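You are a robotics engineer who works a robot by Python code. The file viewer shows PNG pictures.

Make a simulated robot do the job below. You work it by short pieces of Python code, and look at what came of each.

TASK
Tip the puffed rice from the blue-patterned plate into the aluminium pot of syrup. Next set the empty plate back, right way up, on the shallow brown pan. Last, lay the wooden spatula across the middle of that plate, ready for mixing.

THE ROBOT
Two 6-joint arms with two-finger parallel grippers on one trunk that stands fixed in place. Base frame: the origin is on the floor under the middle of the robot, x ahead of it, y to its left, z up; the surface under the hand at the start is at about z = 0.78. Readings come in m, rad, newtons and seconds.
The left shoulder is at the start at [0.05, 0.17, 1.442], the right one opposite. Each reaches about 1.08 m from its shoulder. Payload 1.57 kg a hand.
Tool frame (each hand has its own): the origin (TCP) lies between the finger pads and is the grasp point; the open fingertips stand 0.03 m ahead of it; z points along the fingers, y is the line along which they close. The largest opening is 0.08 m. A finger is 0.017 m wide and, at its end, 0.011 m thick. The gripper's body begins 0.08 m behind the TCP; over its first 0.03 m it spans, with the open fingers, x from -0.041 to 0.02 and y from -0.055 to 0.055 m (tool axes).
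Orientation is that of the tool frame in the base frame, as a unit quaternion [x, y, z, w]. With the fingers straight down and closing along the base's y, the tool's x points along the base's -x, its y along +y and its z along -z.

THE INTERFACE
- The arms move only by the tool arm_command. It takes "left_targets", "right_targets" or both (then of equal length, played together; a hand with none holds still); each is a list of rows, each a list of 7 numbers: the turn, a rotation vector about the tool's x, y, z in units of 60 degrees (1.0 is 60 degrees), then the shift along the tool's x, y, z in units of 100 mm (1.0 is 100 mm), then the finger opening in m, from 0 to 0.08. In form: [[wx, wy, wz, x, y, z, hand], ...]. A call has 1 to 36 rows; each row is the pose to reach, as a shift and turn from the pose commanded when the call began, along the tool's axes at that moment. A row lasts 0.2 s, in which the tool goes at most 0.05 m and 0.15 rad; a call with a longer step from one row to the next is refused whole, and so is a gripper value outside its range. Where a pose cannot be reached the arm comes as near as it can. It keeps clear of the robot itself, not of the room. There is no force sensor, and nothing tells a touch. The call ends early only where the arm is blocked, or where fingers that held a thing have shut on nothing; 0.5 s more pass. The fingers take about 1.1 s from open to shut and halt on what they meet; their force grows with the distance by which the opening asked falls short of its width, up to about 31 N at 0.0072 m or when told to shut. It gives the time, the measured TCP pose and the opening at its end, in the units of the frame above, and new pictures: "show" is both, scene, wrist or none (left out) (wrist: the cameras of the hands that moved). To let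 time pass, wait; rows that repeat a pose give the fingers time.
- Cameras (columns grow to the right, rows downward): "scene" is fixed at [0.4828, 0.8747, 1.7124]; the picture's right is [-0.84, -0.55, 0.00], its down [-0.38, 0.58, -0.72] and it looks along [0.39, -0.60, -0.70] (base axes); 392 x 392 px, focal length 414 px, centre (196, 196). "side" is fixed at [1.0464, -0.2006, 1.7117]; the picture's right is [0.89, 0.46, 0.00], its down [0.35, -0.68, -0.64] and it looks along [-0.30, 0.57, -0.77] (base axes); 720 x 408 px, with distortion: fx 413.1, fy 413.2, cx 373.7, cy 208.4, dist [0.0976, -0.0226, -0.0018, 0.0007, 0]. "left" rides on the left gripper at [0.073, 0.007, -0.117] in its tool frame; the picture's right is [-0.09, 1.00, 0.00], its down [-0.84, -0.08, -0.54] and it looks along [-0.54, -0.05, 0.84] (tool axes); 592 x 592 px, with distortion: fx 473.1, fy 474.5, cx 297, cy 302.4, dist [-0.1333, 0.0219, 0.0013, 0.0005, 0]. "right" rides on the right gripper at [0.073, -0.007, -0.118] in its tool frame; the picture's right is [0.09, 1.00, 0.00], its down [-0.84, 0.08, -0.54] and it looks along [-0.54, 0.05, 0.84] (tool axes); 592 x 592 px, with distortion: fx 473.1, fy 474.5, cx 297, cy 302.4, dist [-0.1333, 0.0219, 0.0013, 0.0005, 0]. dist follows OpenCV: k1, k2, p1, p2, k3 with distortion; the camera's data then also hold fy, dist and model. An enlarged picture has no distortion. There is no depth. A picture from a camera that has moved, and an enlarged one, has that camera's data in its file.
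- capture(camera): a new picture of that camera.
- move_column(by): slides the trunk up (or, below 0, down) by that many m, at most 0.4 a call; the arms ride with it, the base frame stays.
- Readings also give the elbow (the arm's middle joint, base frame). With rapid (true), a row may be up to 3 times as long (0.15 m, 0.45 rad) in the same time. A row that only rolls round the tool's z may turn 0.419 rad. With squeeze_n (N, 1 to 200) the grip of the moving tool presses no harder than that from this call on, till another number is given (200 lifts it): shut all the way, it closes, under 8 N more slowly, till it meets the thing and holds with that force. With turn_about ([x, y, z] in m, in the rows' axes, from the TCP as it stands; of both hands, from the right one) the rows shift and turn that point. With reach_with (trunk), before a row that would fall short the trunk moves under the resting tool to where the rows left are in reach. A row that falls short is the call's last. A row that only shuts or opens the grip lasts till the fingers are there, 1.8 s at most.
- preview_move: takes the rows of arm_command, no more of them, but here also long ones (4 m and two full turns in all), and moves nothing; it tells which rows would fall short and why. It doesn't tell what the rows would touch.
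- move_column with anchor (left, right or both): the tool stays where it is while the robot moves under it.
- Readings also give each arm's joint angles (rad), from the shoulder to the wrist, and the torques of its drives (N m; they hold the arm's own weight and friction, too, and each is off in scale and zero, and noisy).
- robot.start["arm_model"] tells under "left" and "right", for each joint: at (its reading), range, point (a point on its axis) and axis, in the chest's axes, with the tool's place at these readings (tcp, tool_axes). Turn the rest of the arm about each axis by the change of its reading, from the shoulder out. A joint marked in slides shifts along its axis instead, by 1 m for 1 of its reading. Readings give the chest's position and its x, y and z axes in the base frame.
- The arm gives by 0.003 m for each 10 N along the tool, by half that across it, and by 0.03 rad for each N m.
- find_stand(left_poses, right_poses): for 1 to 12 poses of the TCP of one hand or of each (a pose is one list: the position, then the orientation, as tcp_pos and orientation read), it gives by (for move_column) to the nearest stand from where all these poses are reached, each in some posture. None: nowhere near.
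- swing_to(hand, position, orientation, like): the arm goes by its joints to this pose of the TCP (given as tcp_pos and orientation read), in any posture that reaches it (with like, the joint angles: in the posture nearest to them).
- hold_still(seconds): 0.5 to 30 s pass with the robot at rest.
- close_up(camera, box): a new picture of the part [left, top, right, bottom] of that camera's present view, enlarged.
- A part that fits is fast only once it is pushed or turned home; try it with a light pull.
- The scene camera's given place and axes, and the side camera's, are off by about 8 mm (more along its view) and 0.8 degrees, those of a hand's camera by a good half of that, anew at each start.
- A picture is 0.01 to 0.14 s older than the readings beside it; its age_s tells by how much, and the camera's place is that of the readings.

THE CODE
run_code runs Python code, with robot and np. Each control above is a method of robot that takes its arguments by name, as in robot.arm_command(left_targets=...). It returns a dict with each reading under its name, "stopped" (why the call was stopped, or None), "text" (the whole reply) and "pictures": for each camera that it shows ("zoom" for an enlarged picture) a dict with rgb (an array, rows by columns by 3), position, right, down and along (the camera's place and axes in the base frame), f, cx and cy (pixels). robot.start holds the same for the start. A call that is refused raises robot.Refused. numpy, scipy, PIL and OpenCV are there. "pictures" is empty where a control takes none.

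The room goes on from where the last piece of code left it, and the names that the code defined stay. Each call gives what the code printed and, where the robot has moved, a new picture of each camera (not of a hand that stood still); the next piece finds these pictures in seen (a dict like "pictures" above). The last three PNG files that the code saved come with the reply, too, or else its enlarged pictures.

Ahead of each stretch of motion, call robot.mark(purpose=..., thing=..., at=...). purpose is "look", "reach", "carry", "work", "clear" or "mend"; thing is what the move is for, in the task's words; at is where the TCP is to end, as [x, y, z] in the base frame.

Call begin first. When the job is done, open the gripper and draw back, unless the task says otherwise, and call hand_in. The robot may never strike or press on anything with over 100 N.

Request:
begin()

```text
The code runs in /workdir/runs/start0.
t: 0.0
left_tcp_pos: [0.4489, 0.487, 1.2204]
left_orientation: [-0.001, 1.0, 0.0, -0.001]
left_width: 0.0798
left_joint angles: [0.672, 0.0, 0.044, 0.065, 0.0, -1.571, -0.672]
left_joint torques: [-0.09, 0.02, -0.59, 0.23, -0.01, 0.0, 0.01]
left_elbow: [0.3706, 0.4219, 1.4437]
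right_tcp_pos: [0.7163, -0.0042, 1.2218]
right_orientation: [0.0, 1.0, 0.001, 0.0]
right_width: 0.0799
right_joint angles: [-0.241, 0.0, 0.127, 0.157, 0.0, -1.571, 0.241]
right_joint torques: [-0.1, 0.05, -0.2, 0.2, -0.02, -0.02, 0.0]
right_elbow: [0.6185, -0.0312, 1.4412]
trunk travel left (down, up): [-0.947, 0.023]
chest position: [-0.0004, 0.0014, 1.4419]
chest axes: [[1.0, 0.0, -0.0004], [0.0, 1.0, -0.0007], [0.0004, 0.0007, 1.0]]
at 0 s; pictures: scene, right, left, side
```

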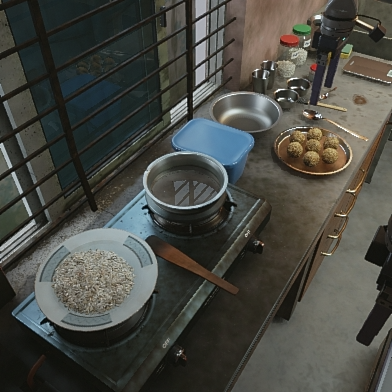

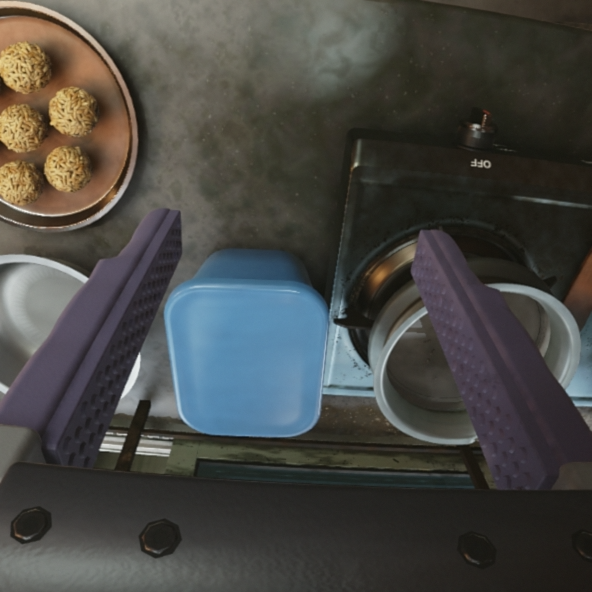

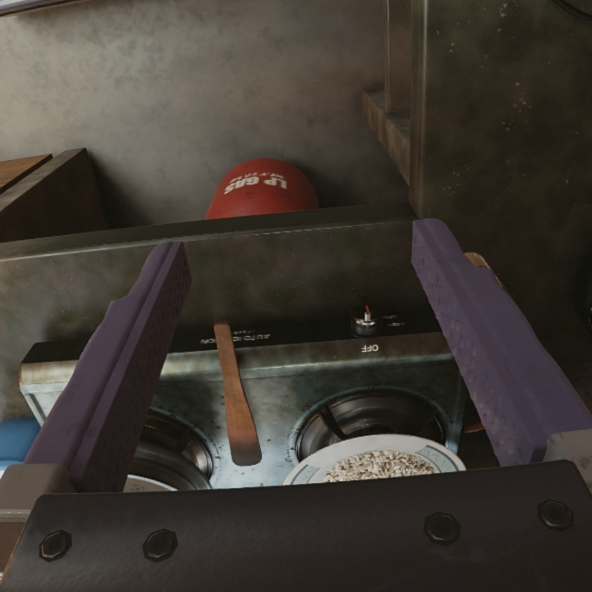

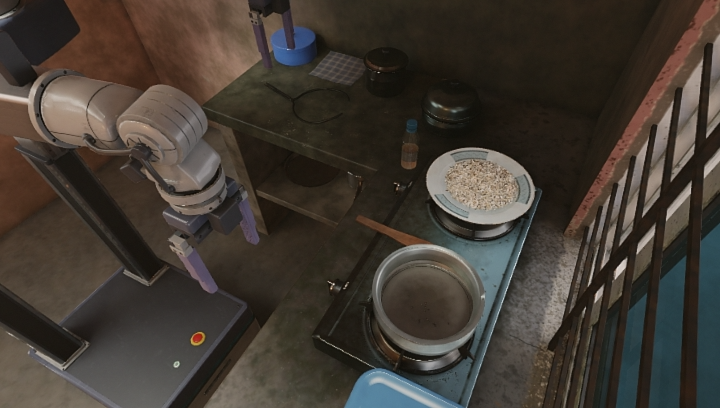

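```python
from PIL import Image
import json
print(robot.start.keys())
for k,v in robot.start['pictures'].items():
    print(k,{a:(b if a!='rgb' else b.shape) for a,b in v.items()})
print(robot.start['arm_model'])
def zoom(cam,box,name):
    r=robot.close_up(camera=cam,box=box)
    p=r['pictures']['zoom']
    Image.fromarray(p['rgb']).save(name+'.png')
    print(name,{a:(b if a!='rgb' else b.shape) for a,b in p.items()})
    return p
z1=zoom('scene',[20,210,180,370],'z1')
z2=zoom('side',[410,130,550,270],'z2')
z3=zoom('side',[340,200,520,380],'z3')
```

```text
dict_keys(['stopped', 'text', 't', 'left_tcp_pos', 'left_orientation', 'left_width', 'left_joint angles', 'left_joint torques', 'left_elbow', 'right_tcp_pos', 'right_orientation', 'right_width', 'right_joint angles', 'right_joint torques', 'right_elbow', 'trunk travel left (down, up)', 'chest position', 'chest axes', 'pictures', 'arm_model'])
scene {'position': array([0.4828, 0.8747, 1.7124]), 'right': array([-0.8373, -0.5467,  0.    ]), 'down': array([-0.3811,  0.5836, -0.717 ]), 'along': array([ 0.392 , -0.6004, -0.697 ]), 'f': 413.5, 'cx': 196.0, 'cy': 196.0, 'age_s': 0.079, 'rgb': (392, 392, 3)}
right {'position': array([ 0.6425, -0.0117,  1.3383]), 'right': array([-9.200e-02,  9.957e-01, -5.000e-04]), 'down': array([0.8377, 0.0777, 0.5405]), 'along': array([ 0.5383,  0.0494, -0.8413]), 'f': 473.1, 'cx': 297.0, 'cy': 302.4, 'fy': 474.5, 'dist': array([-0.1333,  0.0219,  0.0013,  0.0005,  0.    ]), 'model': 'radial', 'age_s': 0.054, 'rgb': (592, 592, 3)}
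left {'position': array([0.3753, 0.4939, 1.3395]), 'right': array([ 9.280e-02,  9.957e-01, -7.000e-04]), 'down': array([ 0.8363, -0.0776,  0.5428]), 'along': array([ 0.5404, -0.051 , -0.8398]), 'f': 473.1, 'cx': 297.0, 'cy': 302.4, 'fy': 474.5, 'dist': array([-0.1333,  0.0219,  0.0013,  0.0005,  0.    ]), 'model': 'radial', 'age_s': 0.035, 'rgb': (592, 592, 3)}
side {'position': array([ 1.0464, -0.2006,  1.7117]), 'right': array([0.8869, 0.4619, 0.    ]), 'down': array([ 0.3539, -0.6795, -0.6427]), 'along': array([-0.2968,  0.57  , -0.7661]), 'f': 413.1, 'cx': 373.7, 'cy': 208.4, 'fy': 413.2, 'dist': array([ 0.0976, -0.0226, -0.0018,  0.0007,  0.    ]), 'model': 'radial', 'age_s': 0.12, 'rgb': (408, 720, 3)}
{'left': {'at': [0.67143, 0.0, 0.04381, 0.06388, 0.00052, -1.57027, -0.67178], 'range': [[-1.8675, 1.8675], [0.0, 0.0], [0.0, 0.24435], [0.0, 0.24435], [-2.86234, 2.86234], [-2.00713, 2.00713], [-3.00197, 3.00197]], 'point': [[0.0495, 0.1691, -0.1092], [0.0495, 0.1691, 0.0008], [0.303, 0.3705, 0.001], [0.3686, 0.4226, 0.0011], [0.3686, 0.4226, 0.0011], [0.4469, 0.4848, 0.0012], [0.447, 0.4849, -0.0638]], 'axis': [[-0.0004, -0.0007, 1.0], [0.0, 0.0, 0.0], [0.783, 0.622, 0.0007], [0.783, 0.622, 0.0007], [-0.783, -0.622, -0.0007], [0.622, -0.783, 0.0002], [-0.0011, -0.0006, 1.0]], 'slides': [False, False, True, True, False, False, False], 'tcp': [0.4472, 0.4849, -0.2188], 'tool_axes': [[-1.0, 0.0004, -0.0011], [0.0005, 1.0, 0.0006], [0.0011, 0.0006, -1.0]]}, 'right': {'at': [-0.24155, 0.0, 0.12776, 0.15778, 0.0, -1.5708, 0.24155], 'range': [[-1.8675, 1.8675], [0.0, 0.0], [0.0, 0.24435], [0.0, 0.24435], [-2.86234, 2.86234], [-2.00713, 2.00713], [-3.00197, 3.00197]], 'point': [[0.0495, -0.1709, -0.1094], [0.0495, -0.1709, 0.0006], [0.4454, -0.0734, 0.0008], [0.6181, -0.0309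, 0.0009], [0.6181, -0.0309, 0.0009], [0.7152, -0.0069, 0.001], [0.7152, -0.0069, -0.064]], 'axis': [[0.0004, 0.0007, -1.0], [0.0, 0.0, 0.0], [0.971, 0.2392, 0.0005], [0.971, 0.2392, 0.0005], [0.971, 0.2392, 0.0005], [0.2392, -0.971, -0.0005], [0.0004, 0.0006, -1.0]], 'slides': [False, False, True, True, False, False, False], 'tcp': [0.7152, -0.0068, -0.219], 'tool_axes': [[-1.0, -0.0001, -0.0004], [-0.0001, 1.0, 0.0006], [0.0004, 0.0006, -1.0]]}}
z1 {'position': array([0.4828, 0.8747, 1.7124]), 'right': array([-0.8373, -0.5467,  0.    ]), 'down': array([-0.3811,  0.5836, -0.717 ]), 'along': array([ 0.392 , -0.6004, -0.697 ]), 'f': 1013.0, 'cx': 431.2, 'cy': -34.3, 'age_s': 0.079, 'rgb': (392, 392, 3)}
z2 {'position': array([ 1.0464, -0.2006,  1.7117]), 'right': array([0.8869, 0.4619, 0.    ]), 'down': array([ 0.3539, -0.6795, -0.6427]), 'along': array([-0.2968,  0.57  , -0.7661]), 'f': 1219.3, 'cx': 50.9, 'cy': 230.0, 'age_s': 0.12, 'rgb': (411, 720, 3)}
z3 {'position': array([ 1.0464, -0.2006,  1.7117]), 'right': array([0.8869, 0.4619, 0.    ]), 'down': array([ 0.3539, -0.6795, -0.6427]), 'along': array([-0.2968,  0.57  , -0.7661]), 'f': 957.2, 'cx': 231.6, 'cy': 19.3, 'age_s': 0.12, 'rgb': (411, 720, 3)}
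at 0 s; pictures: z1.png, z2.png, z3.png
```

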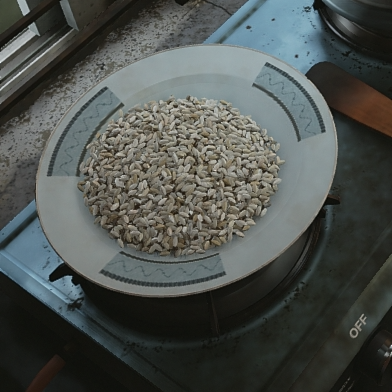

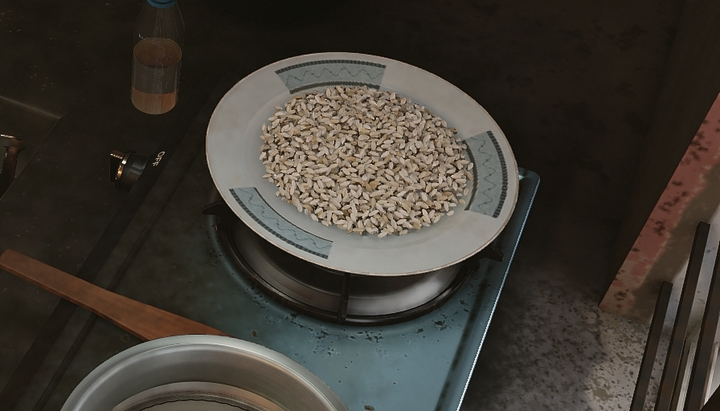

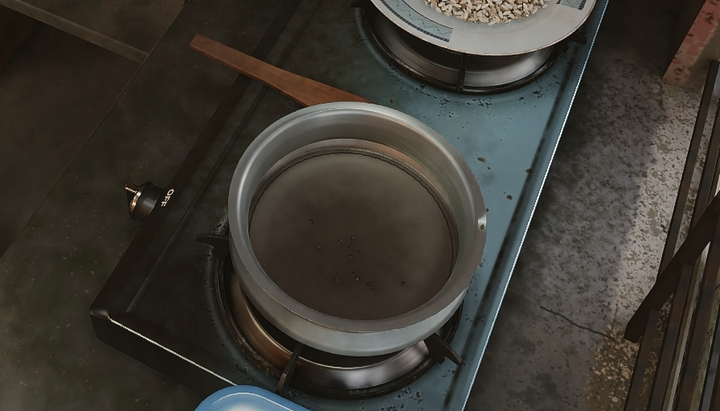

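```python
import cv2
from scipy.spatial.transform import Rotation as R
from scipy.optimize import least_squares
def ray(p,u,v):
    fx=p['f']; fy=p.get('fy',fx)
    if 'dist' in p:
        K=np.array([[fx,0,p['cx']],[0,fy,p['cy']],[0,0,1]])
        x,y=cv2.undistortPoints(np.array([[[u,v]]],float),K,np.array(p['dist']))[0,0]
    else:
        x=(u-p['cx'])/fx;y=(v-p['cy'])/fy
    d=x*np.array(p['right'])+y*np.array(p['down'])+np.array(p['along'])
    return np.array(p['position']),d/np.linalg.norm(d)
def onz(p,u,v,z):
    o,d=ray(p,u,v);return o+d*(z-o[2])/d[2]
def proj(p,X):
    X=np.atleast_2d(X)-p['position']
    x=X@p['right'];y=X@p['down'];z=X@p['along']
    x=x/z;y=y/z
    if 'dist' in p:
        k1,k2,p1,p2,k3=p['dist'];r2=x*x+y*y;f=1+k1*r2+k2*r2**2+k3*r2**3
        x,y=x*f+2*p1*x*y+p2*(r2+2*x*x),y*f+p1*(r2+2*y*y)+2*p2*x*y
    return np.stack([p['cx']+p['f']*x,p['cy']+p.get('fy',p['f'])*y],1)
def tri(*obs):
    A=np.zeros((3,3));b=np.zeros(3)
    rs=[ray(*o) for o in obs]
    for o,d in rs:
        M=np.eye(3)-np.outer(d,d);A+=M;b+=M@o
    X=np.linalg.solve(A,b)
    return X,[np.linalg.norm(np.cross(X-o,d)) for o,d in rs]
def zoom(cam,box,name,s=2,gam=0.7):
    r=robot.close_up(camera=cam,box=box)
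    p=r['pictures']['zoom']
    save(p['rgb'],name,s,gam)
    return p
def save(rgb,name,s=2,gam=0.7):
    im=(255*(rgb/255.)**gam).astype(np.uint8)
    im=cv2.resize(im,None,fx=s,fy=s,interpolation=cv2.INTER_CUBIC)
    Image.fromarray(im).save(name+'.png')
z4=zoom('scene',[130,135,250,255],'z4')
z5=zoom('scene',[135,210,255,330],'z5')
z6=zoom('left',[190,290,490,590],'z6')
```

```text
at 0 s; pictures: z4.png, z5.png, z6.png
```

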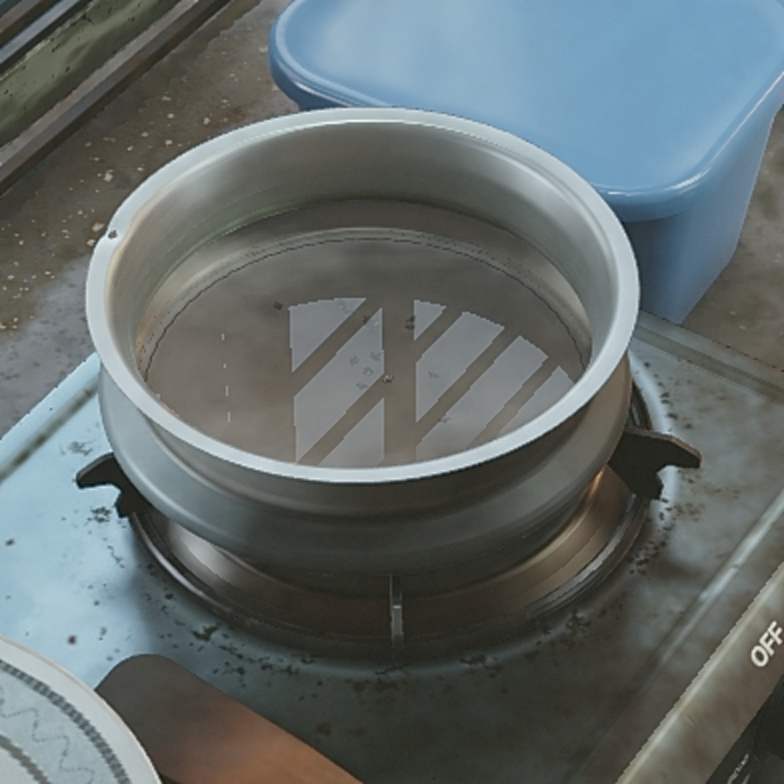

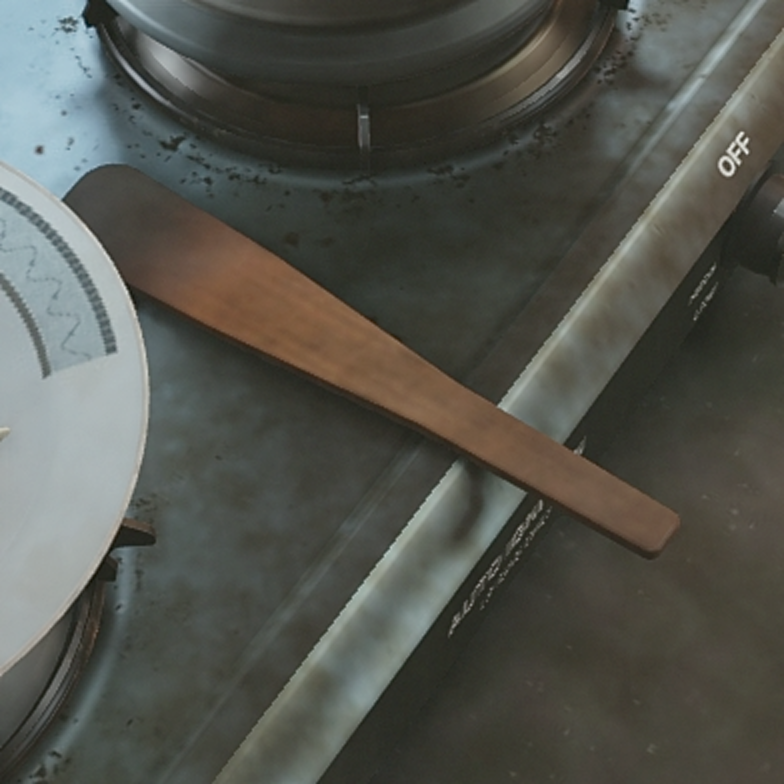

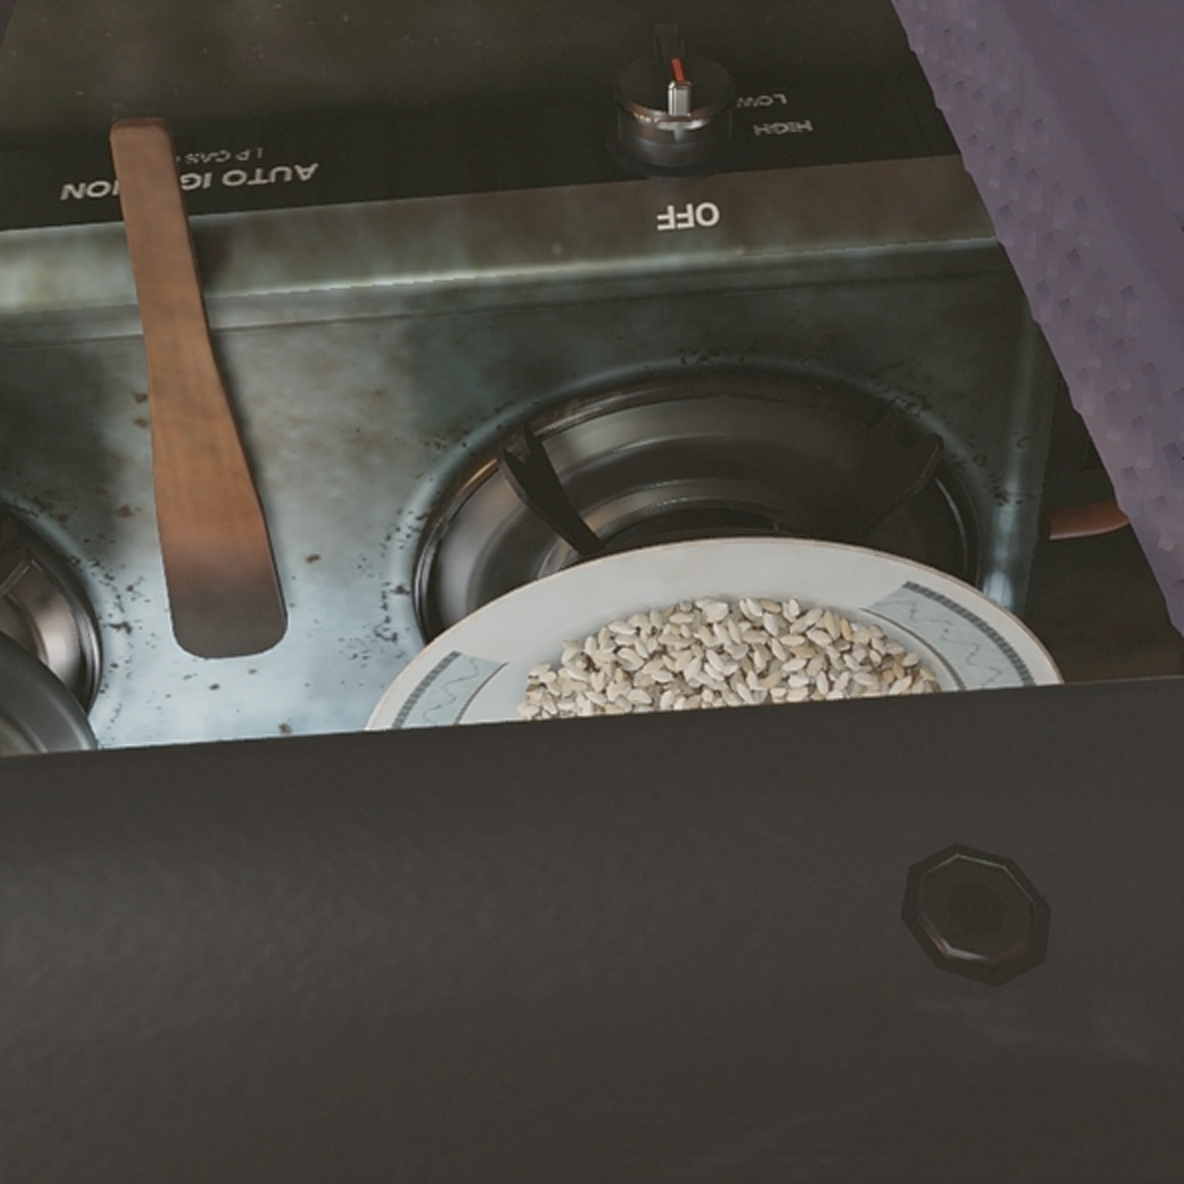

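```python
def h2(pts,s=2): return (np.array(pts,float)+0.5)/s-0.5
plate_obs=[(z1,np.array([(36,190),(48,140),(100,82),(160,52),(215,44),(270,57),(315,88),(337,140),(330,190),(300,240),(240,280),(160,297),(100,286),(55,250)],float)),
(z2,np.array([(206,145),(222,98),(270,64),(340,52),(420,68),(480,105),(512,150),(518,190),(500,235),(450,266),(385,276),(310,263),(250,230),(215,185)],float)),
(z6,h2([(367,728),(420,655),(500,601),(600,558),(740,537),(850,548),(950,578),(1020,620),(1062,682)]))]
pot_obs=[(z4,h2([(86,295),(110,215),(180,156),(280,117),(380,107),(480,122),(570,167),(625,232),(639,295),(615,370),(550,432),(450,472),(340,483),(230,463),(150,418),(100,355)])),
(z3,np.array([(228,210),(243,155),(285,117),(345,101),(410,116),(460,155),(486,220),(475,270),(430,315),(365,332),(300,318),(250,280)],float))]
def fitc(obs,x0):
    def res(x):
        r=[]
        for p,pts in obs:
            for u,v in pts:
                X=onz(p,u,v,x[2]); r.append(np.hypot(X[0]-x[0],X[1]-x[1])-x[3])
        return np.array(r)
    s=least_squares(res,x0);return s.x,np.round(s.fun*1000,1)
print(fitc(plate_obs,[.75,.55,.95,.12]))
print(fitc(plate_obs[:2],[.75,.55,.95,.12]))
print(fitc(pot_obs,[.75,.2,.95,.12]))
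print(tri((z5,*h2((668,533))),(z3,193,41),(z6,*h2((140,124)))))
z7=zoom('right',[350,230,592,472],'z7',s=1.5)
z8=zoom('scene',[20,260,170,392],'z8',s=3,gam=0.45)
z9=zoom('side',[415,180,535,250],'z9',s=2,gam=0.45)
```

```text
(array([0.9494705 , 0.55069323, 0.96064983, 0.13212216]), array([ 0.9,  2.5,  2.4,  3.9,  4. , -0.1, -0.8, -2. , -2.2, -0.1, -0.9,
       -0.4,  0.9,  0.3, -2.8, -1.3, -0.9, -0.3,  0.1,  0. , -0.6, -1.3,
       -0.9, -3.2, -4.2, -3.7, -2.6, -3.1,  2.2,  3.5,  3.5,  5.6,  5.3,
        2.7,  0.8, -1.1, -6. ]))
(array([0.95017294, 0.55113917, 0.96242074, 0.13128993]), array([ 0.4,  1.5,  1.1,  2.7,  3.3, -0.1,  0. , -0.4, -0.1,  2.2,  1.3,
        1.4,  2. ,  0.8, -1. , -0.5, -1.2, -1.5, -1.6, -1.6, -1.6, -1.7,
       -0.3, -1.6, -1.9, -0.9,  0.1, -0.8]))
(array([0.95402757, 0.20448428, 0.98329183, 0.11159576]), array([-0.1,  2. ,  1.1,  1.7,  2.4,  2.8,  1.7,  0.7,  0.5,  1.2,  2.1,
        2.1,  2.5,  2.4,  1. , -0.2, -3.4, -3.4, -3.4, -1.4, -1.5, -1.1,
       -1.2, -2.2, -3.2, -2.5, -1.1,  0.3]))
(array([0.69712205, 0.37207567, 0.87552619]), [np.float64(0.0016959913470616199), np.float64(0.002162249032089), np.float64(0.0015792946318040188)])
at 0 s; pictures: z7.png, z8.png, z9.png
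```

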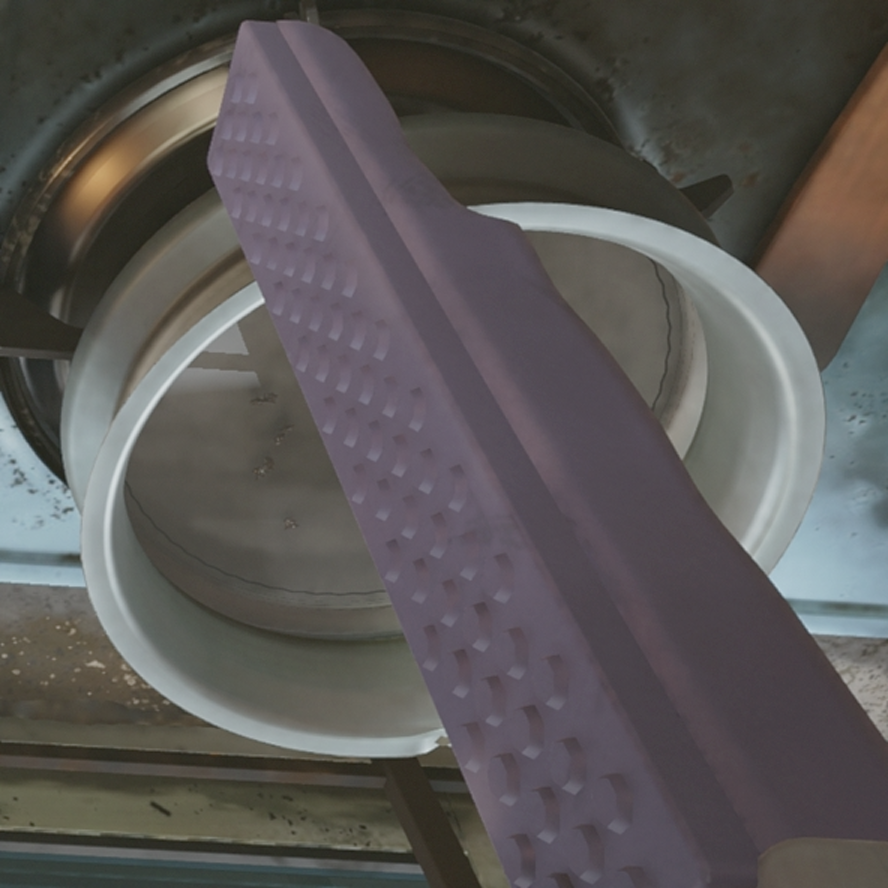

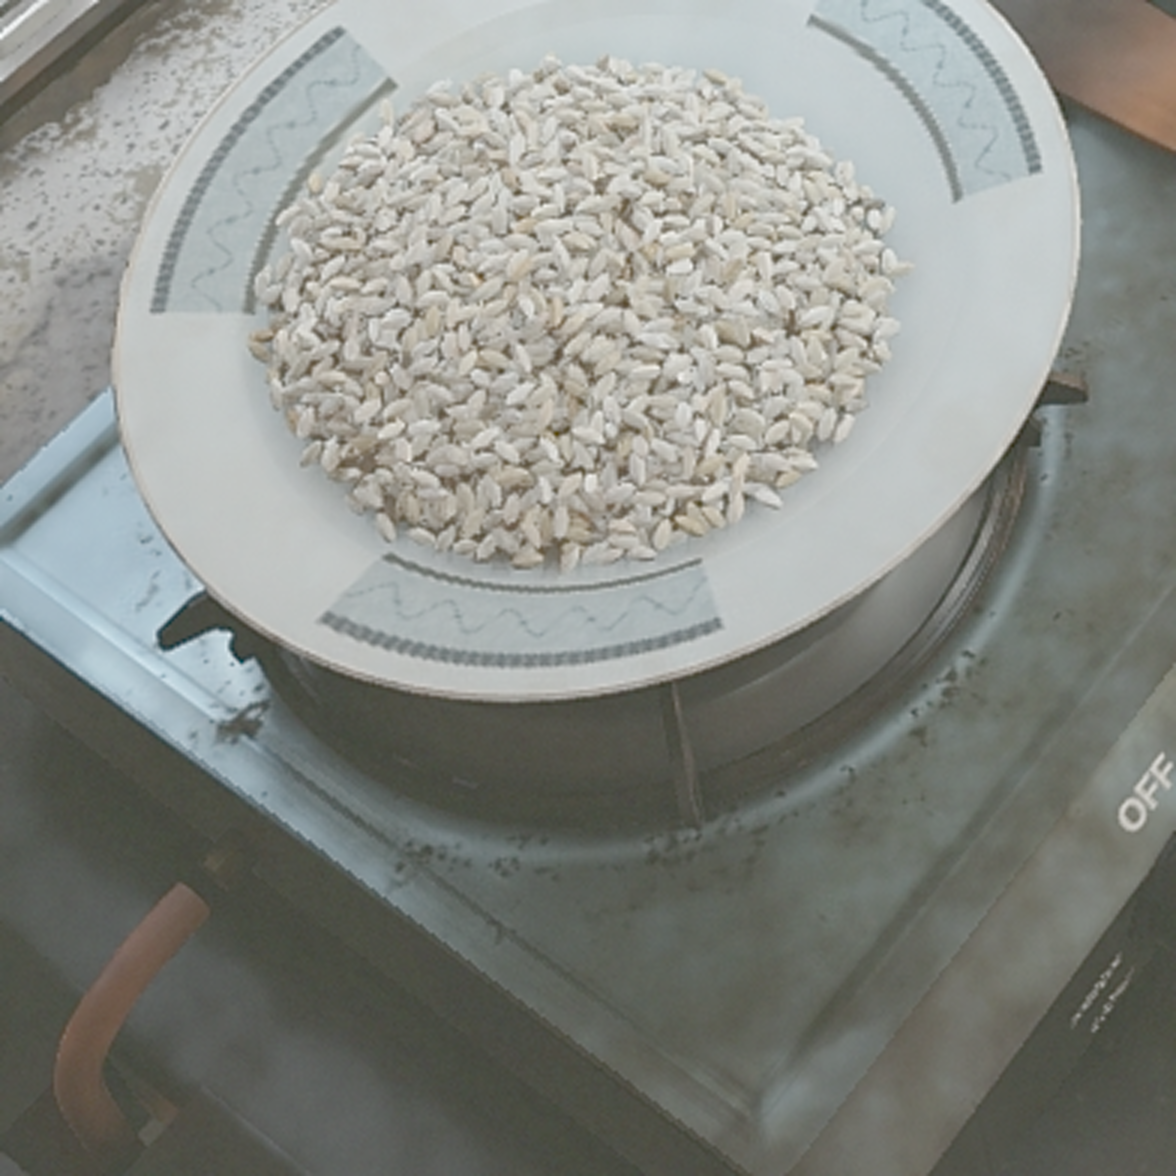

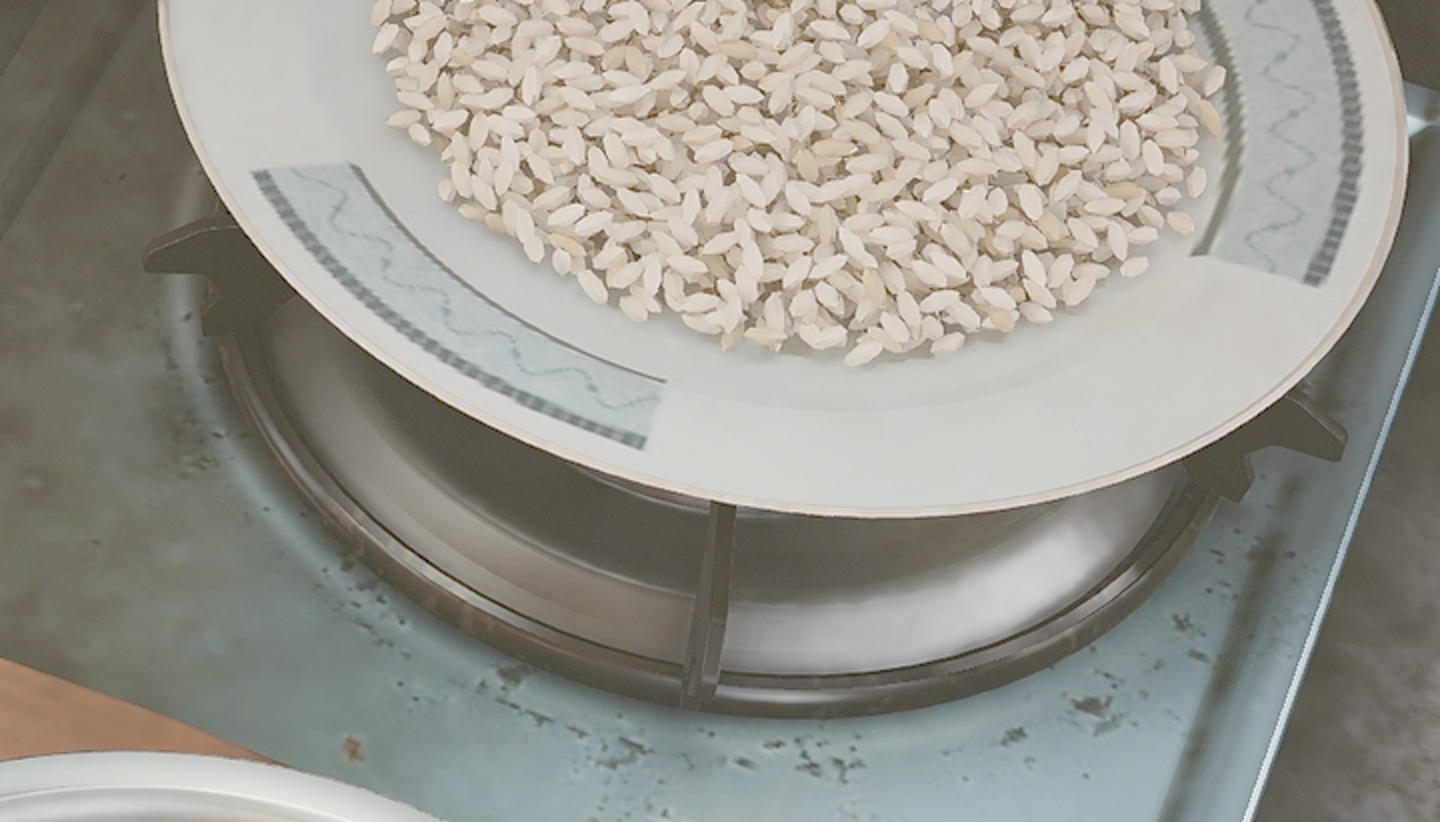

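```python
for rows in ([[0,0,0,0,0,0.3,0.08]],[[0,0,0,0,0,1.0,0.08]],[[0,0,0,0,0,3.0,0.08]],[[0,-1,0,0,0,0,0.08]]):
    r=robot.preview_move(left_targets=rows);print(rows,r['text'],'\n')
r=robot.preview_move(left_targets=[[0,0,0,0,0,2.0,0.08]],right_targets=[[0,0,0,1,0,2.0,0.08]]);print(r)
P=robot.start['pictures']
print('counter edge',[np.round(onz(P['left'],u,v,0.78),3) for u,v in [(0,260),(300,228),(410,220),(425,100)]])
print('counter edge',[np.round(onz(P['scene'],u,v,0.78),3) for u,v in [(230,385),(300,265),(370,140)]])
```

```text
[[0, 0, 0, 0, 0, 0.3, 0.08]] left hand would fall short: row 1 (row 1: the arm can't take that pose from this posture; short by 0.03 m and 0.0 rad; no clear posture reaches the last pose from here; with reach_with the robot looks for a place from which the rows are in reach) 

[[0, 0, 0, 0, 0, 1.0, 0.08]] left hand would fall short: row 1 (row 1: the arm can't take that pose from this posture; short by 0.1 m and 0.0 rad; the last pose is in reach with the trunk moved by -0.1 m; with reach_with the robot looks for a place from which the rows are in reach) 

[[0, 0, 0, 0, 0, 3.0, 0.08]] left hand would fall short: row 1 (row 1: the arm can't take that pose from this posture; short by 0.3 m and 0.0 rad; the last pose is in reach with the trunk moved by -0.3 m; with reach_with the robot looks for a place from which the rows are in reach) 

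[[0, -1, 0, 0, 0, 0, 0.08]] left hand would fall short: row 1 (row 1: the arm can't take that pose from this posture; short by 0.002 m and 0.908 rad; no clear posture reaches the last pose from here; with reach_with the robot looks for a place from which the rows are in reach) 

{'stopped': None, 'text': "left hand would fall short: row 1 (row 1: the arm can't take that pose from this posture; short by 0.2 m and 0.0 rad; the last pose is in reach with the trunk moved by -0.2 m; with reach_with the robot looks for a place from which the rows are in reach)\nright hand would fall short: row 1 (row 1: the arm can't take that pose from this posture; short by 0.223 m and 0.0 rad; the last pose is in reach with the trunk moved by -0.2 m; with reach_with the robot looks for a place from which the rows are in reach)", 'left hand would fall short': "row 1 (row 1: the arm can't take that pose from this posture; short by 0.2 m and 0.0 rad; the last pose is in reach with the trunk moved by -0.2 m; with reach_with the robot looks for a place from which the rows are in reach)", 'right hand would fall short': "row 1 (row 1: the arm can't take that pose from this posture; short by 0.223 m and 0.0 rad; the last pose is in reach with the trunk moved by -0.2 m; with reach_with the robot looks for a place from which the rows are in reach)", 'pictures': {}}
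counter edge [array([0.626, 0.05 , 0.78 ]), array([0.623, 0.474, 0.78 ]), array([0.624, 0.615, 0.78 ]), array([0.477, 0.63 , 0.78 ])]
counter edge [array([0.618, 0.53 , 0.78 ]), array([0.617, 0.143, 0.78 ]), array([ 0.625, -0.539,  0.78 ])]
at 0 s; pictures: scene, side
```

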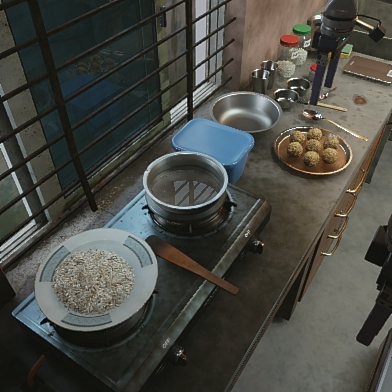

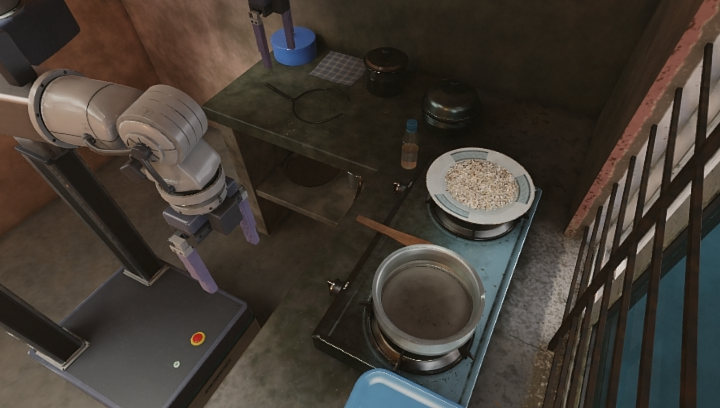

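```python
def O(cam,p,pt,s=1): return (cam,p,h2(pt,s))
pts={
'A1o':[O('scene',z8,(1041,170),3),O('side',z9,(250,173),2),O('left',z6,(455,652),2)],
'A1i':[O('scene',z8,(954,202),3),O('side',z9,(356,164),2),O('left',z6,(506,663),2)],
'A2i':[O('scene',z8,(808,20),3),O('side',z9,(667,381),2)],
'A2o':[O('scene',z1,(267,62)),O('side',z9,(644,450),2)],
'B1o':[O('scene',z8,(341,27),3),O('side',z9,(1321,287),2)],
'B1i':[O('scene',z8,(396,88),3),O('side',z9,(1192,256),2)],
'C1o':[O('scene',z8,(722,628),3),O('side',z2,(275,71)),O('left',z6,(910,581),2)],
'C1i':[O('scene',z8,(700,559),3),O('side',z2,(289,93)),O('left',z6,(863,612),2)],
'C2o':[O('scene',z8,(320,622),3),O('side',z2,(386,65))],
'C2i':[O('scene',z8,(388,554),3),O('side',z2,(379,89))],
'dent':[O('scene',z4,(113,234),2),O('side',z3,(482,221)),O('right',z7,(440,738),1.5)],
'offL':[O('scene',z1,(358,326)),O('side',z2,(159,159)),O('left',z6,(687,216),2)],
'offR':[O('scene',z5,(735,156),2),O('side',z3,(167,197)),O('right',P['right'],(481,163))],
'hend':[O('scene',z5,(668,533),2),O('side',z3,(193,40)),O('left',z6,(140,127),2)],
}
circ={'plate':[('scene',)+plate_obs[0],('side',)+plate_obs[1],('left',)+plate_obs[2]],
'pot':[('scene',)+pot_obs[0],('side',)+pot_obs[1],('right',z7,h2([(258,283),(160,360),(100,450),(80,540),(100,625),(170,700),(270,745),(370,758),(540,203),(660,222),(760,275),(815,360),(824,430),(805,510),(770,570)],1.5))]}
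def adj(p,d):
    q=dict(p);M=np.stack([p['right'],p['down'],p['along']],1)
    M2=M@R.from_rotvec(d[:3]).as_matrix()
    q['right'],q['down'],q['along']=M2.T;q['position']=p['position']+M@d[3:];return q
cams=['scene','side','left','right']
def BA(pts,circ,fixed=[]):
    names=list(pts);cn=list(circ)
    X0=[tri(*[(p,*uv) for c,p,uv in pts[n]])[0] for n in names]
    C0=[fitc([(p,q) for c,p,q in circ[n]],[.9,.4,.95,.12])[0] for n in cn]
    x0=np.concatenate([np.zeros(24),np.ravel(X0),np.ravel(C0)])
    th=np.linspace(0,2*np.pi,721)
    def res(x):
        D=dict(zip(cams,x[:24].reshape(4,6)));X=x[24:24+3*len(names)].reshape(-1,3);C=x[24+3*len(names):].reshape(-1,4)
        r=[]
        for c in cams:
            k=1 if c in('scene','side') else .55
            r+=list(D[c]/np.array([.008,.008,.008,.004,.004,.007])/k)
        for n,Xi in zip(names,X):
            for c,p,uv in pts[n]:
                r+=list((proj(adj(p,D[c]),Xi)[0]-uv)/1.0)
        for (c,p,uv),Xi,sg in fixed:
            r+=list((proj(adj(p,D[c]),Xi)[0]-uv)/sg)
        for n,Ci in zip(cn,C):
            ring=np.stack([Ci[0]+Ci[3]*np.cos(th),Ci[1]+Ci[3]*np.sin(th),Ci[2]+0*th],1)
            for c,p,q in circ[n]:
                U=proj(adj(p,D[c]),ring)
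                for uv in q:
                    i=np.argmin(np.linalg.norm(U[:-1]-uv,axis=1));t=U[i+1]-U[i];t/=np.linalg.norm(t);e=uv-U[i]
                    r.append((t[0]*e[1]-t[1]*e[0])/1.3)
        return np.array(r)
    s=least_squares(res,x0,loss='soft_l1',x_scale=0.01);x=s.x
    print('rms',np.sqrt(np.mean(s.fun**2)))
    return dict(zip(cams,x[:24].reshape(4,6))),dict(zip(names,x[24:24+3*len(names)].reshape(-1,3))),dict(zip(cn,x[24+3*len(names):].reshape(-1,4)))
np.set_printoptions(precision=4,suppress=True,linewidth=150)
D,X,C=BA(pts,circ)
print(D);print(C)
for n in X: print(n,X[n],np.hypot(*(X[n][:2]-C['plate'][:2])).round(4))
zl=adj(z6,D['left']);zs=adj(z5,D['scene'])
for z in (0.865,0.875):
    print([onz(zl,*h2(q),z) for q in [(140,127),(232,657),(172,625),(287,620),(148,355),(211,345)]])
    print([onz(zs,*h2(q),z) for q in [(668,533),(64,200),(140,172),(460,385),(420,425)]])
```

```text
rms 0.7969541064519629
{'scene': array([-0.0138, -0.0021, -0.0002, -0.0002, -0.0035,  0.0173]), 'side': array([-0.0035, -0.0015,  0.0064,  0.0018, -0.    ,  0.0037]), 'left': array([ 0.0022,  0.0074,  0.0028,  0.0007, -0.0012, -0.0051]), 'right': array([-0.0051,  0.0035,  0.0034, -0.0005,  0.0002,  0.001 ])}
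{'plate': array([0.9504, 0.5526, 0.9534, 0.1302]), 'pot': array([0.9533, 0.2091, 0.9706, 0.1108])}
A1o [0.8663 0.4647 0.9545] 0.1216
A1i [0.8834 0.4827 0.9477] 0.0968
A2i [0.9605 0.4561 0.948 ] 0.0971
A2o [0.9629 0.4314 0.9546] 0.1218
B1o [1.0712 0.5357 0.9529] 0.122
B1i [1.0458 0.5394 0.9455] 0.0964
C1o [0.8494 0.6187 0.952 ] 0.1207
C1i [0.8698 0.6051 0.9463] 0.0962
C2o [0.9359 0.6727 0.9518] 0.121
C2i [0.9392 0.6477 0.9447] 0.0957
dent [1.0555 0.2406 0.9685] 0.3292
offL [0.7675 0.5594 0.8521] 0.183
offR [0.7651 0.1964 0.8536] 0.4015
hend [0.6978 0.3754 0.8697] 0.3086
[array([0.701 , 0.3744, 0.865 ]), array([0.9743, 0.3644, 0.865 ]), array([0.9517, 0.3428, 0.865 ]), array([0.9533, 0.3905, 0.865 ]), array([0.8027, 0.3591, 0.865 ]), array([0.8001, 0.3829, 0.865 ])]
[array([0.6989, 0.3724, 0.865 ]), array([0.9733, 0.3707, 0.865 ]), array([0.9568, 0.3428, 0.865 ]), array([0.7949, 0.3593, 0.865 ]), array([0.7978, 0.3824, 0.865 ])]
[array([0.6941, 0.3769, 0.875 ]), array([0.9617, 0.3672, 0.875 ]), array([0.9395, 0.346 , 0.875 ]), array([0.9412, 0.3927, 0.875 ]), array([0.7936, 0.3619, 0.875 ]), array([0.7911, 0.3852, 0.875 ])]
[array([0.6965, 0.3782, 0.875 ]), array([0.9676, 0.3765, 0.875 ]), array([0.9512, 0.349 , 0.875 ]), array([0.7913, 0.3653, 0.875 ]), array([0.7941, 0.3881, 0.875 ])]
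at 0 s; pictures: none, as the robot has not moved
```

```python
SH={'left':np.array([0.05,0.17]),'right':np.array([0.05,-0.17])};LT=0.22
def Rx(a):return R.from_rotvec([a,0,0]).as_matrix()
def Ry(a):return R.from_rotvec([0,a,0]).as_matrix()
def Rz(a):return R.from_rotvec([0,0,a]).as_matrix()
RD=np.diag([-1.,1,-1]); R0=Ry(-np.pi/2)@RD
def fk(q,H,side='left'):
    s=1 if side=='left' else -1
    a=s*q[0];W=np.array([*(SH[side]+(0.4+q[1])*np.array([np.cos(a),np.sin(a)])),H])
    M=Rz(a)@Rx(-s*q[2])@Ry(-q[3])@Rx(-s*q[4])@R0
    return W+LT*M[:,2],M
def q5(j):return np.array([j[0],j[2]+j[3],j[4],j[5],j[6]])
def ik(p,M):
    W=p-LT*M[:,2];d=W[:2]-SH['left'];a=np.arctan2(d[1],d[0])
    e=R.from_matrix(Rz(-a)@M@R0.T).as_euler('XYX')
    return np.array([a,np.linalg.norm(d)-0.4,-e[0],-e[1],-e[2]]),W[2]
H=1.442
cur={s:fk(q5(robot.start['arm_model'][s]['at']),H,s) for s in('left','right')}
print(cur, ik(*cur['left']))
def rows_of(side,poses,w):
    p0,M0=cur[side];w=np.broadcast_to(w,len(poses))
    return [[*map(float,R.from_matrix(M0.T@M).as_rotvec()/(np.pi/3)),*map(float,M0.T@(p-p0)*10),float(wi)] for (p,M),wi in zip(poses,w)]
def steps(side,poses):
    ps=[cur[side]]+list(poses)
    return max(np.linalg.norm(a[0]-b[0]) for a,b in zip(ps,ps[1:])),max(R.from_matrix(a[1].T@b[1]).magnitude() for a,b in zip(ps,ps[1:]))
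def ease(n,k=0.3):
    t=(np.arange(n)+.5)/n;v=np.minimum(1,np.minimum(t,1-t)/k);v=np.sin(v*np.pi/2);return np.cumsum(v)/v.sum()
def Mg(psi,al):
    z=np.array([np.cos(al)*np.cos(psi),np.cos(al)*np.sin(psi),-np.sin(al)]);x=np.array([-np.sin(psi),np.cos(psi),0]);return np.stack([x,np.cross(z,x),z],1)
psi=np.radians(20);al=np.radians(15.5);u=np.array([np.cos(psi),np.sin(psi),0])
PC=C['plate'][:3].copy();MG=Mg(psi,al)
pre=PC-u*(0.13+0.03+0.06)
qpre,Hpre=ik(pre,MG);print(qpre,Hpre)
qL=q5(robot.start['arm_model']['left']['at']);qR=q5(robot.start['arm_model']['right']['at'])
qR1=np.array([0.0,0.03,0,-np.pi/2,0.0])
e=ease(18,0.2)
PL=[fk(qL+(qpre-qL)*t,H) for t in e];PR=[fk(qR+(qR1-qR)*t,H,'right') for t in e]
print(steps('left',PL),steps('right',PR),PL[-1],PR[-1])
print(robot.preview_move(left_targets=rows_of('left',PL,0.05),right_targets=rows_of('right',PR,0.08))['text'])
```

```text
{'left': (array([0.4476, 0.4858, 1.222 ]), array([[-1.    ,  0.0003,  0.0007],
       [ 0.0003,  1.    , -0.0001],
       [-0.0007, -0.0001, -1.    ]])), 'right': (array([ 0.7156, -0.006 ,  1.222 ]), array([[-1., -0., -0.],
       [ 0.,  1., -0.],
       [ 0., -0., -1.]]))} (array([ 0.6714,  0.1077,  0.0005, -1.5703, -0.6718]), np.float64(1.442))
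[ 0.4434  0.1474  0.3275 -0.2861 -1.9111] 1.012176510992602
(np.float64(0.024239184376788635), 0.12496214248938983) (np.float64(0.019418784387622727), 2.429776143789295e-07) (array([0.7436, 0.4773, 1.3832]), array([[-0.342 ,  0.2511,  0.9055],
       [ 0.9397,  0.0914,  0.3296],
       [-0.    ,  0.9636, -0.2672]])) (array([ 0.48 , -0.17 ,  1.222]), array([[-1.,  0.,  0.],
       [-0.,  1.,  0.],
       [ 0.,  0., -1.]]))
every row is in reach
at 0 s; pictures: scene, side
```

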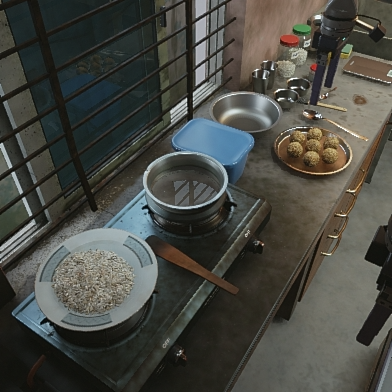

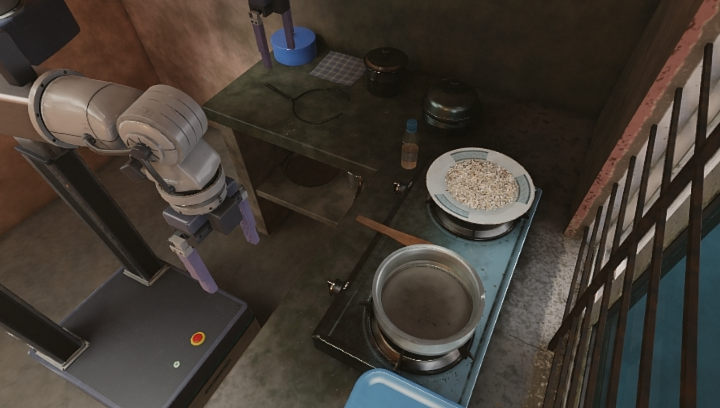

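```python
def brief(r):
    print({k:r[k] for k in r if k in('stopped','t','left_tcp_pos','left_orientation','left_width','left_joint angles','left_joint torques','right_tcp_pos','chest position','trunk travel left (down, up)')})
def go(PL,w,PR=None,**kw):
    a=dict(left_targets=rows_of('left',PL,w))
    if PR is not None:a['right_targets']=rows_of('right',PR,0.08)
    r=robot.arm_command(**a,**kw)
    cur['left']=PL[-1]
    if PR is not None:cur['right']=PR[-1]
    brief(r);print('err',np.array(r['left_tcp_pos'])-cur['left'][0],R.from_matrix(R.from_quat(r['left_orientation']).as_matrix()@cur['left'][1].T).as_rotvec())
    return r
def col(by):
    global H
    r=robot.move_column(by=float(by));H+=by
    for s in cur: cur[s]=(cur[s][0]+[0,0,by],cur[s][1])
    brief(r);print('err',np.array(r['left_tcp_pos'])-cur['left'][0],'H',H)
    return r
robot.mark(purpose='reach',thing='blue-patterned plate',at=[float(pre[0]),float(pre[1]),0.983])
r=go(PL,0.08-0.035*e,PR)
if not r['stopped']:
    r=col(-0.4)
```

```text
{'stopped': None, 't': 5.2, 'left_tcp_pos': [0.7438, 0.4771, 1.3825], 'left_orientation': [0.455, 0.652, 0.496, 0.348], 'left_width': 0.0439, 'left_joint angles': [0.442, 0.0, 0.065, 0.082, 0.321, -0.284, -1.901], 'left_joint torques': [-0.17, -0.02, -0.67, -0.24, 0.03, 0.58, 0.01], 'right_tcp_pos': [0.4805, -0.1707, 1.2207], 'trunk travel left (down, up)': [-0.947, 0.023], 'chest position': [-0.0006, 0.0009, 1.442]}
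err [ 0.0002 -0.0002 -0.0007] [-0.0016 -0.0028  0.0013]
{'stopped': None, 't': 10.2, 'left_tcp_pos': [0.7415, 0.4753, 0.9839], 'left_orientation': [0.455, 0.652, 0.496, 0.348], 'left_width': 0.0439, 'left_joint angles': [0.443, 0.0, 0.063, 0.082, 0.326, -0.283, -1.908], 'left_joint torques': [0.07, 0.02, -0.37, -0.08, -0.01, 0.55, 0.04], 'right_tcp_pos': [0.4793, -0.1701, 0.8214], 'trunk travel left (down, up)': [-0.547, 0.423], 'chest position': [-0.0002, 0.0004, 1.0422]}
err [-0.0021 -0.002   0.0007] H 1.0419999999999998
at 10 s; pictures: scene, right, left, side
```

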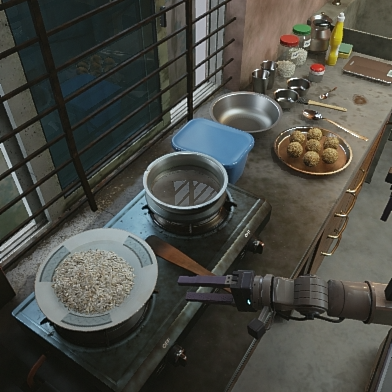

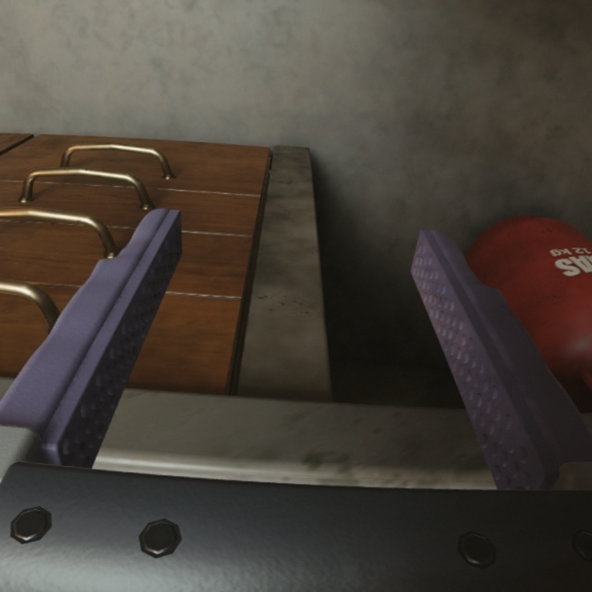

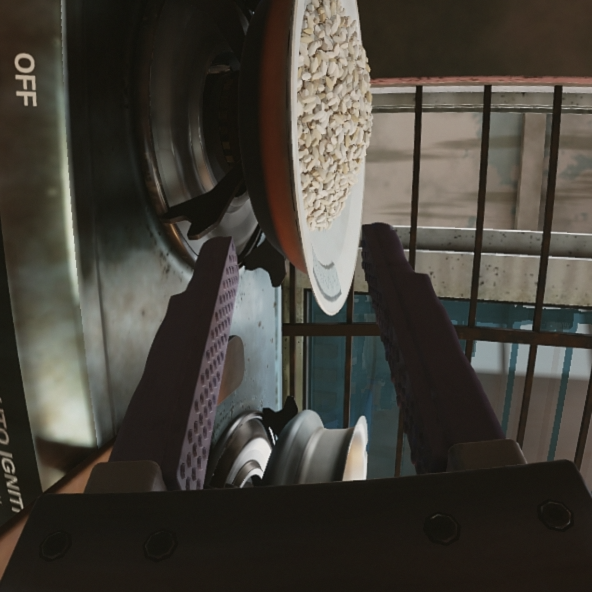

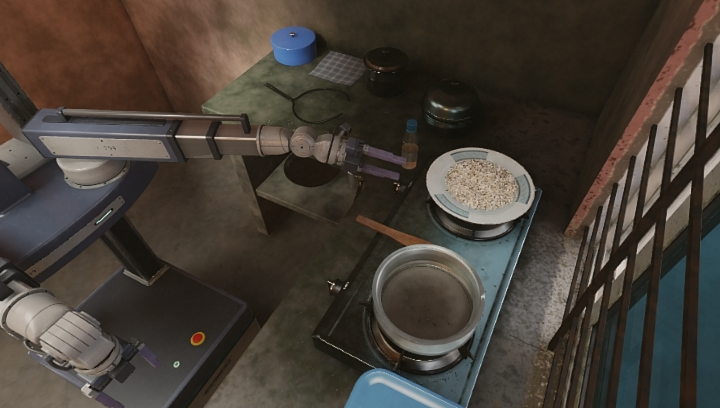

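```python
L1=seen['left']
za=zoom('left',[130,0,460,330],'za',s=2,gam=0.55)
zb=zoom('left',[240,200,370,330],'zb',s=2,gam=0.55)
zc=zoom('left',[260,390,380,510],'zc',s=1.5,gam=0.8)
th=np.linspace(0,2*np.pi,361)
def ring(c): return np.stack([c[0]+c[3]*np.cos(th),c[1]+c[3]*np.sin(th),c[2]+0*th],1)
def overlay(p,d,Xs,name,s=2,gam=0.55):
    im=cv2.resize((255*(p['rgb']/255.)**gam).astype(np.uint8),None,fx=s,fy=s,interpolation=cv2.INTER_CUBIC)
    for Xi,c in zip(Xs,[(255,0,0),(0,255,0),(0,128,255),(255,255,0),(255,0,255)]):
        for q in (proj(adj(p,d),Xi)+.5)*s-.5:
            if np.all(np.abs(q)<5000): cv2.circle(im,(int(round(q[0])),int(round(q[1]))),1,c,-1)
    Image.fromarray(im).save(name+'.png')
overlay(za,D['left'],[ring(C['plate'])[::2]],'za')
overlay(zc,D['left'],[ring(C['pot'])[::2]],'zc',1.5,0.8)
```

```text
at 10 s; pictures: zb.png, za.png, zc.png
```

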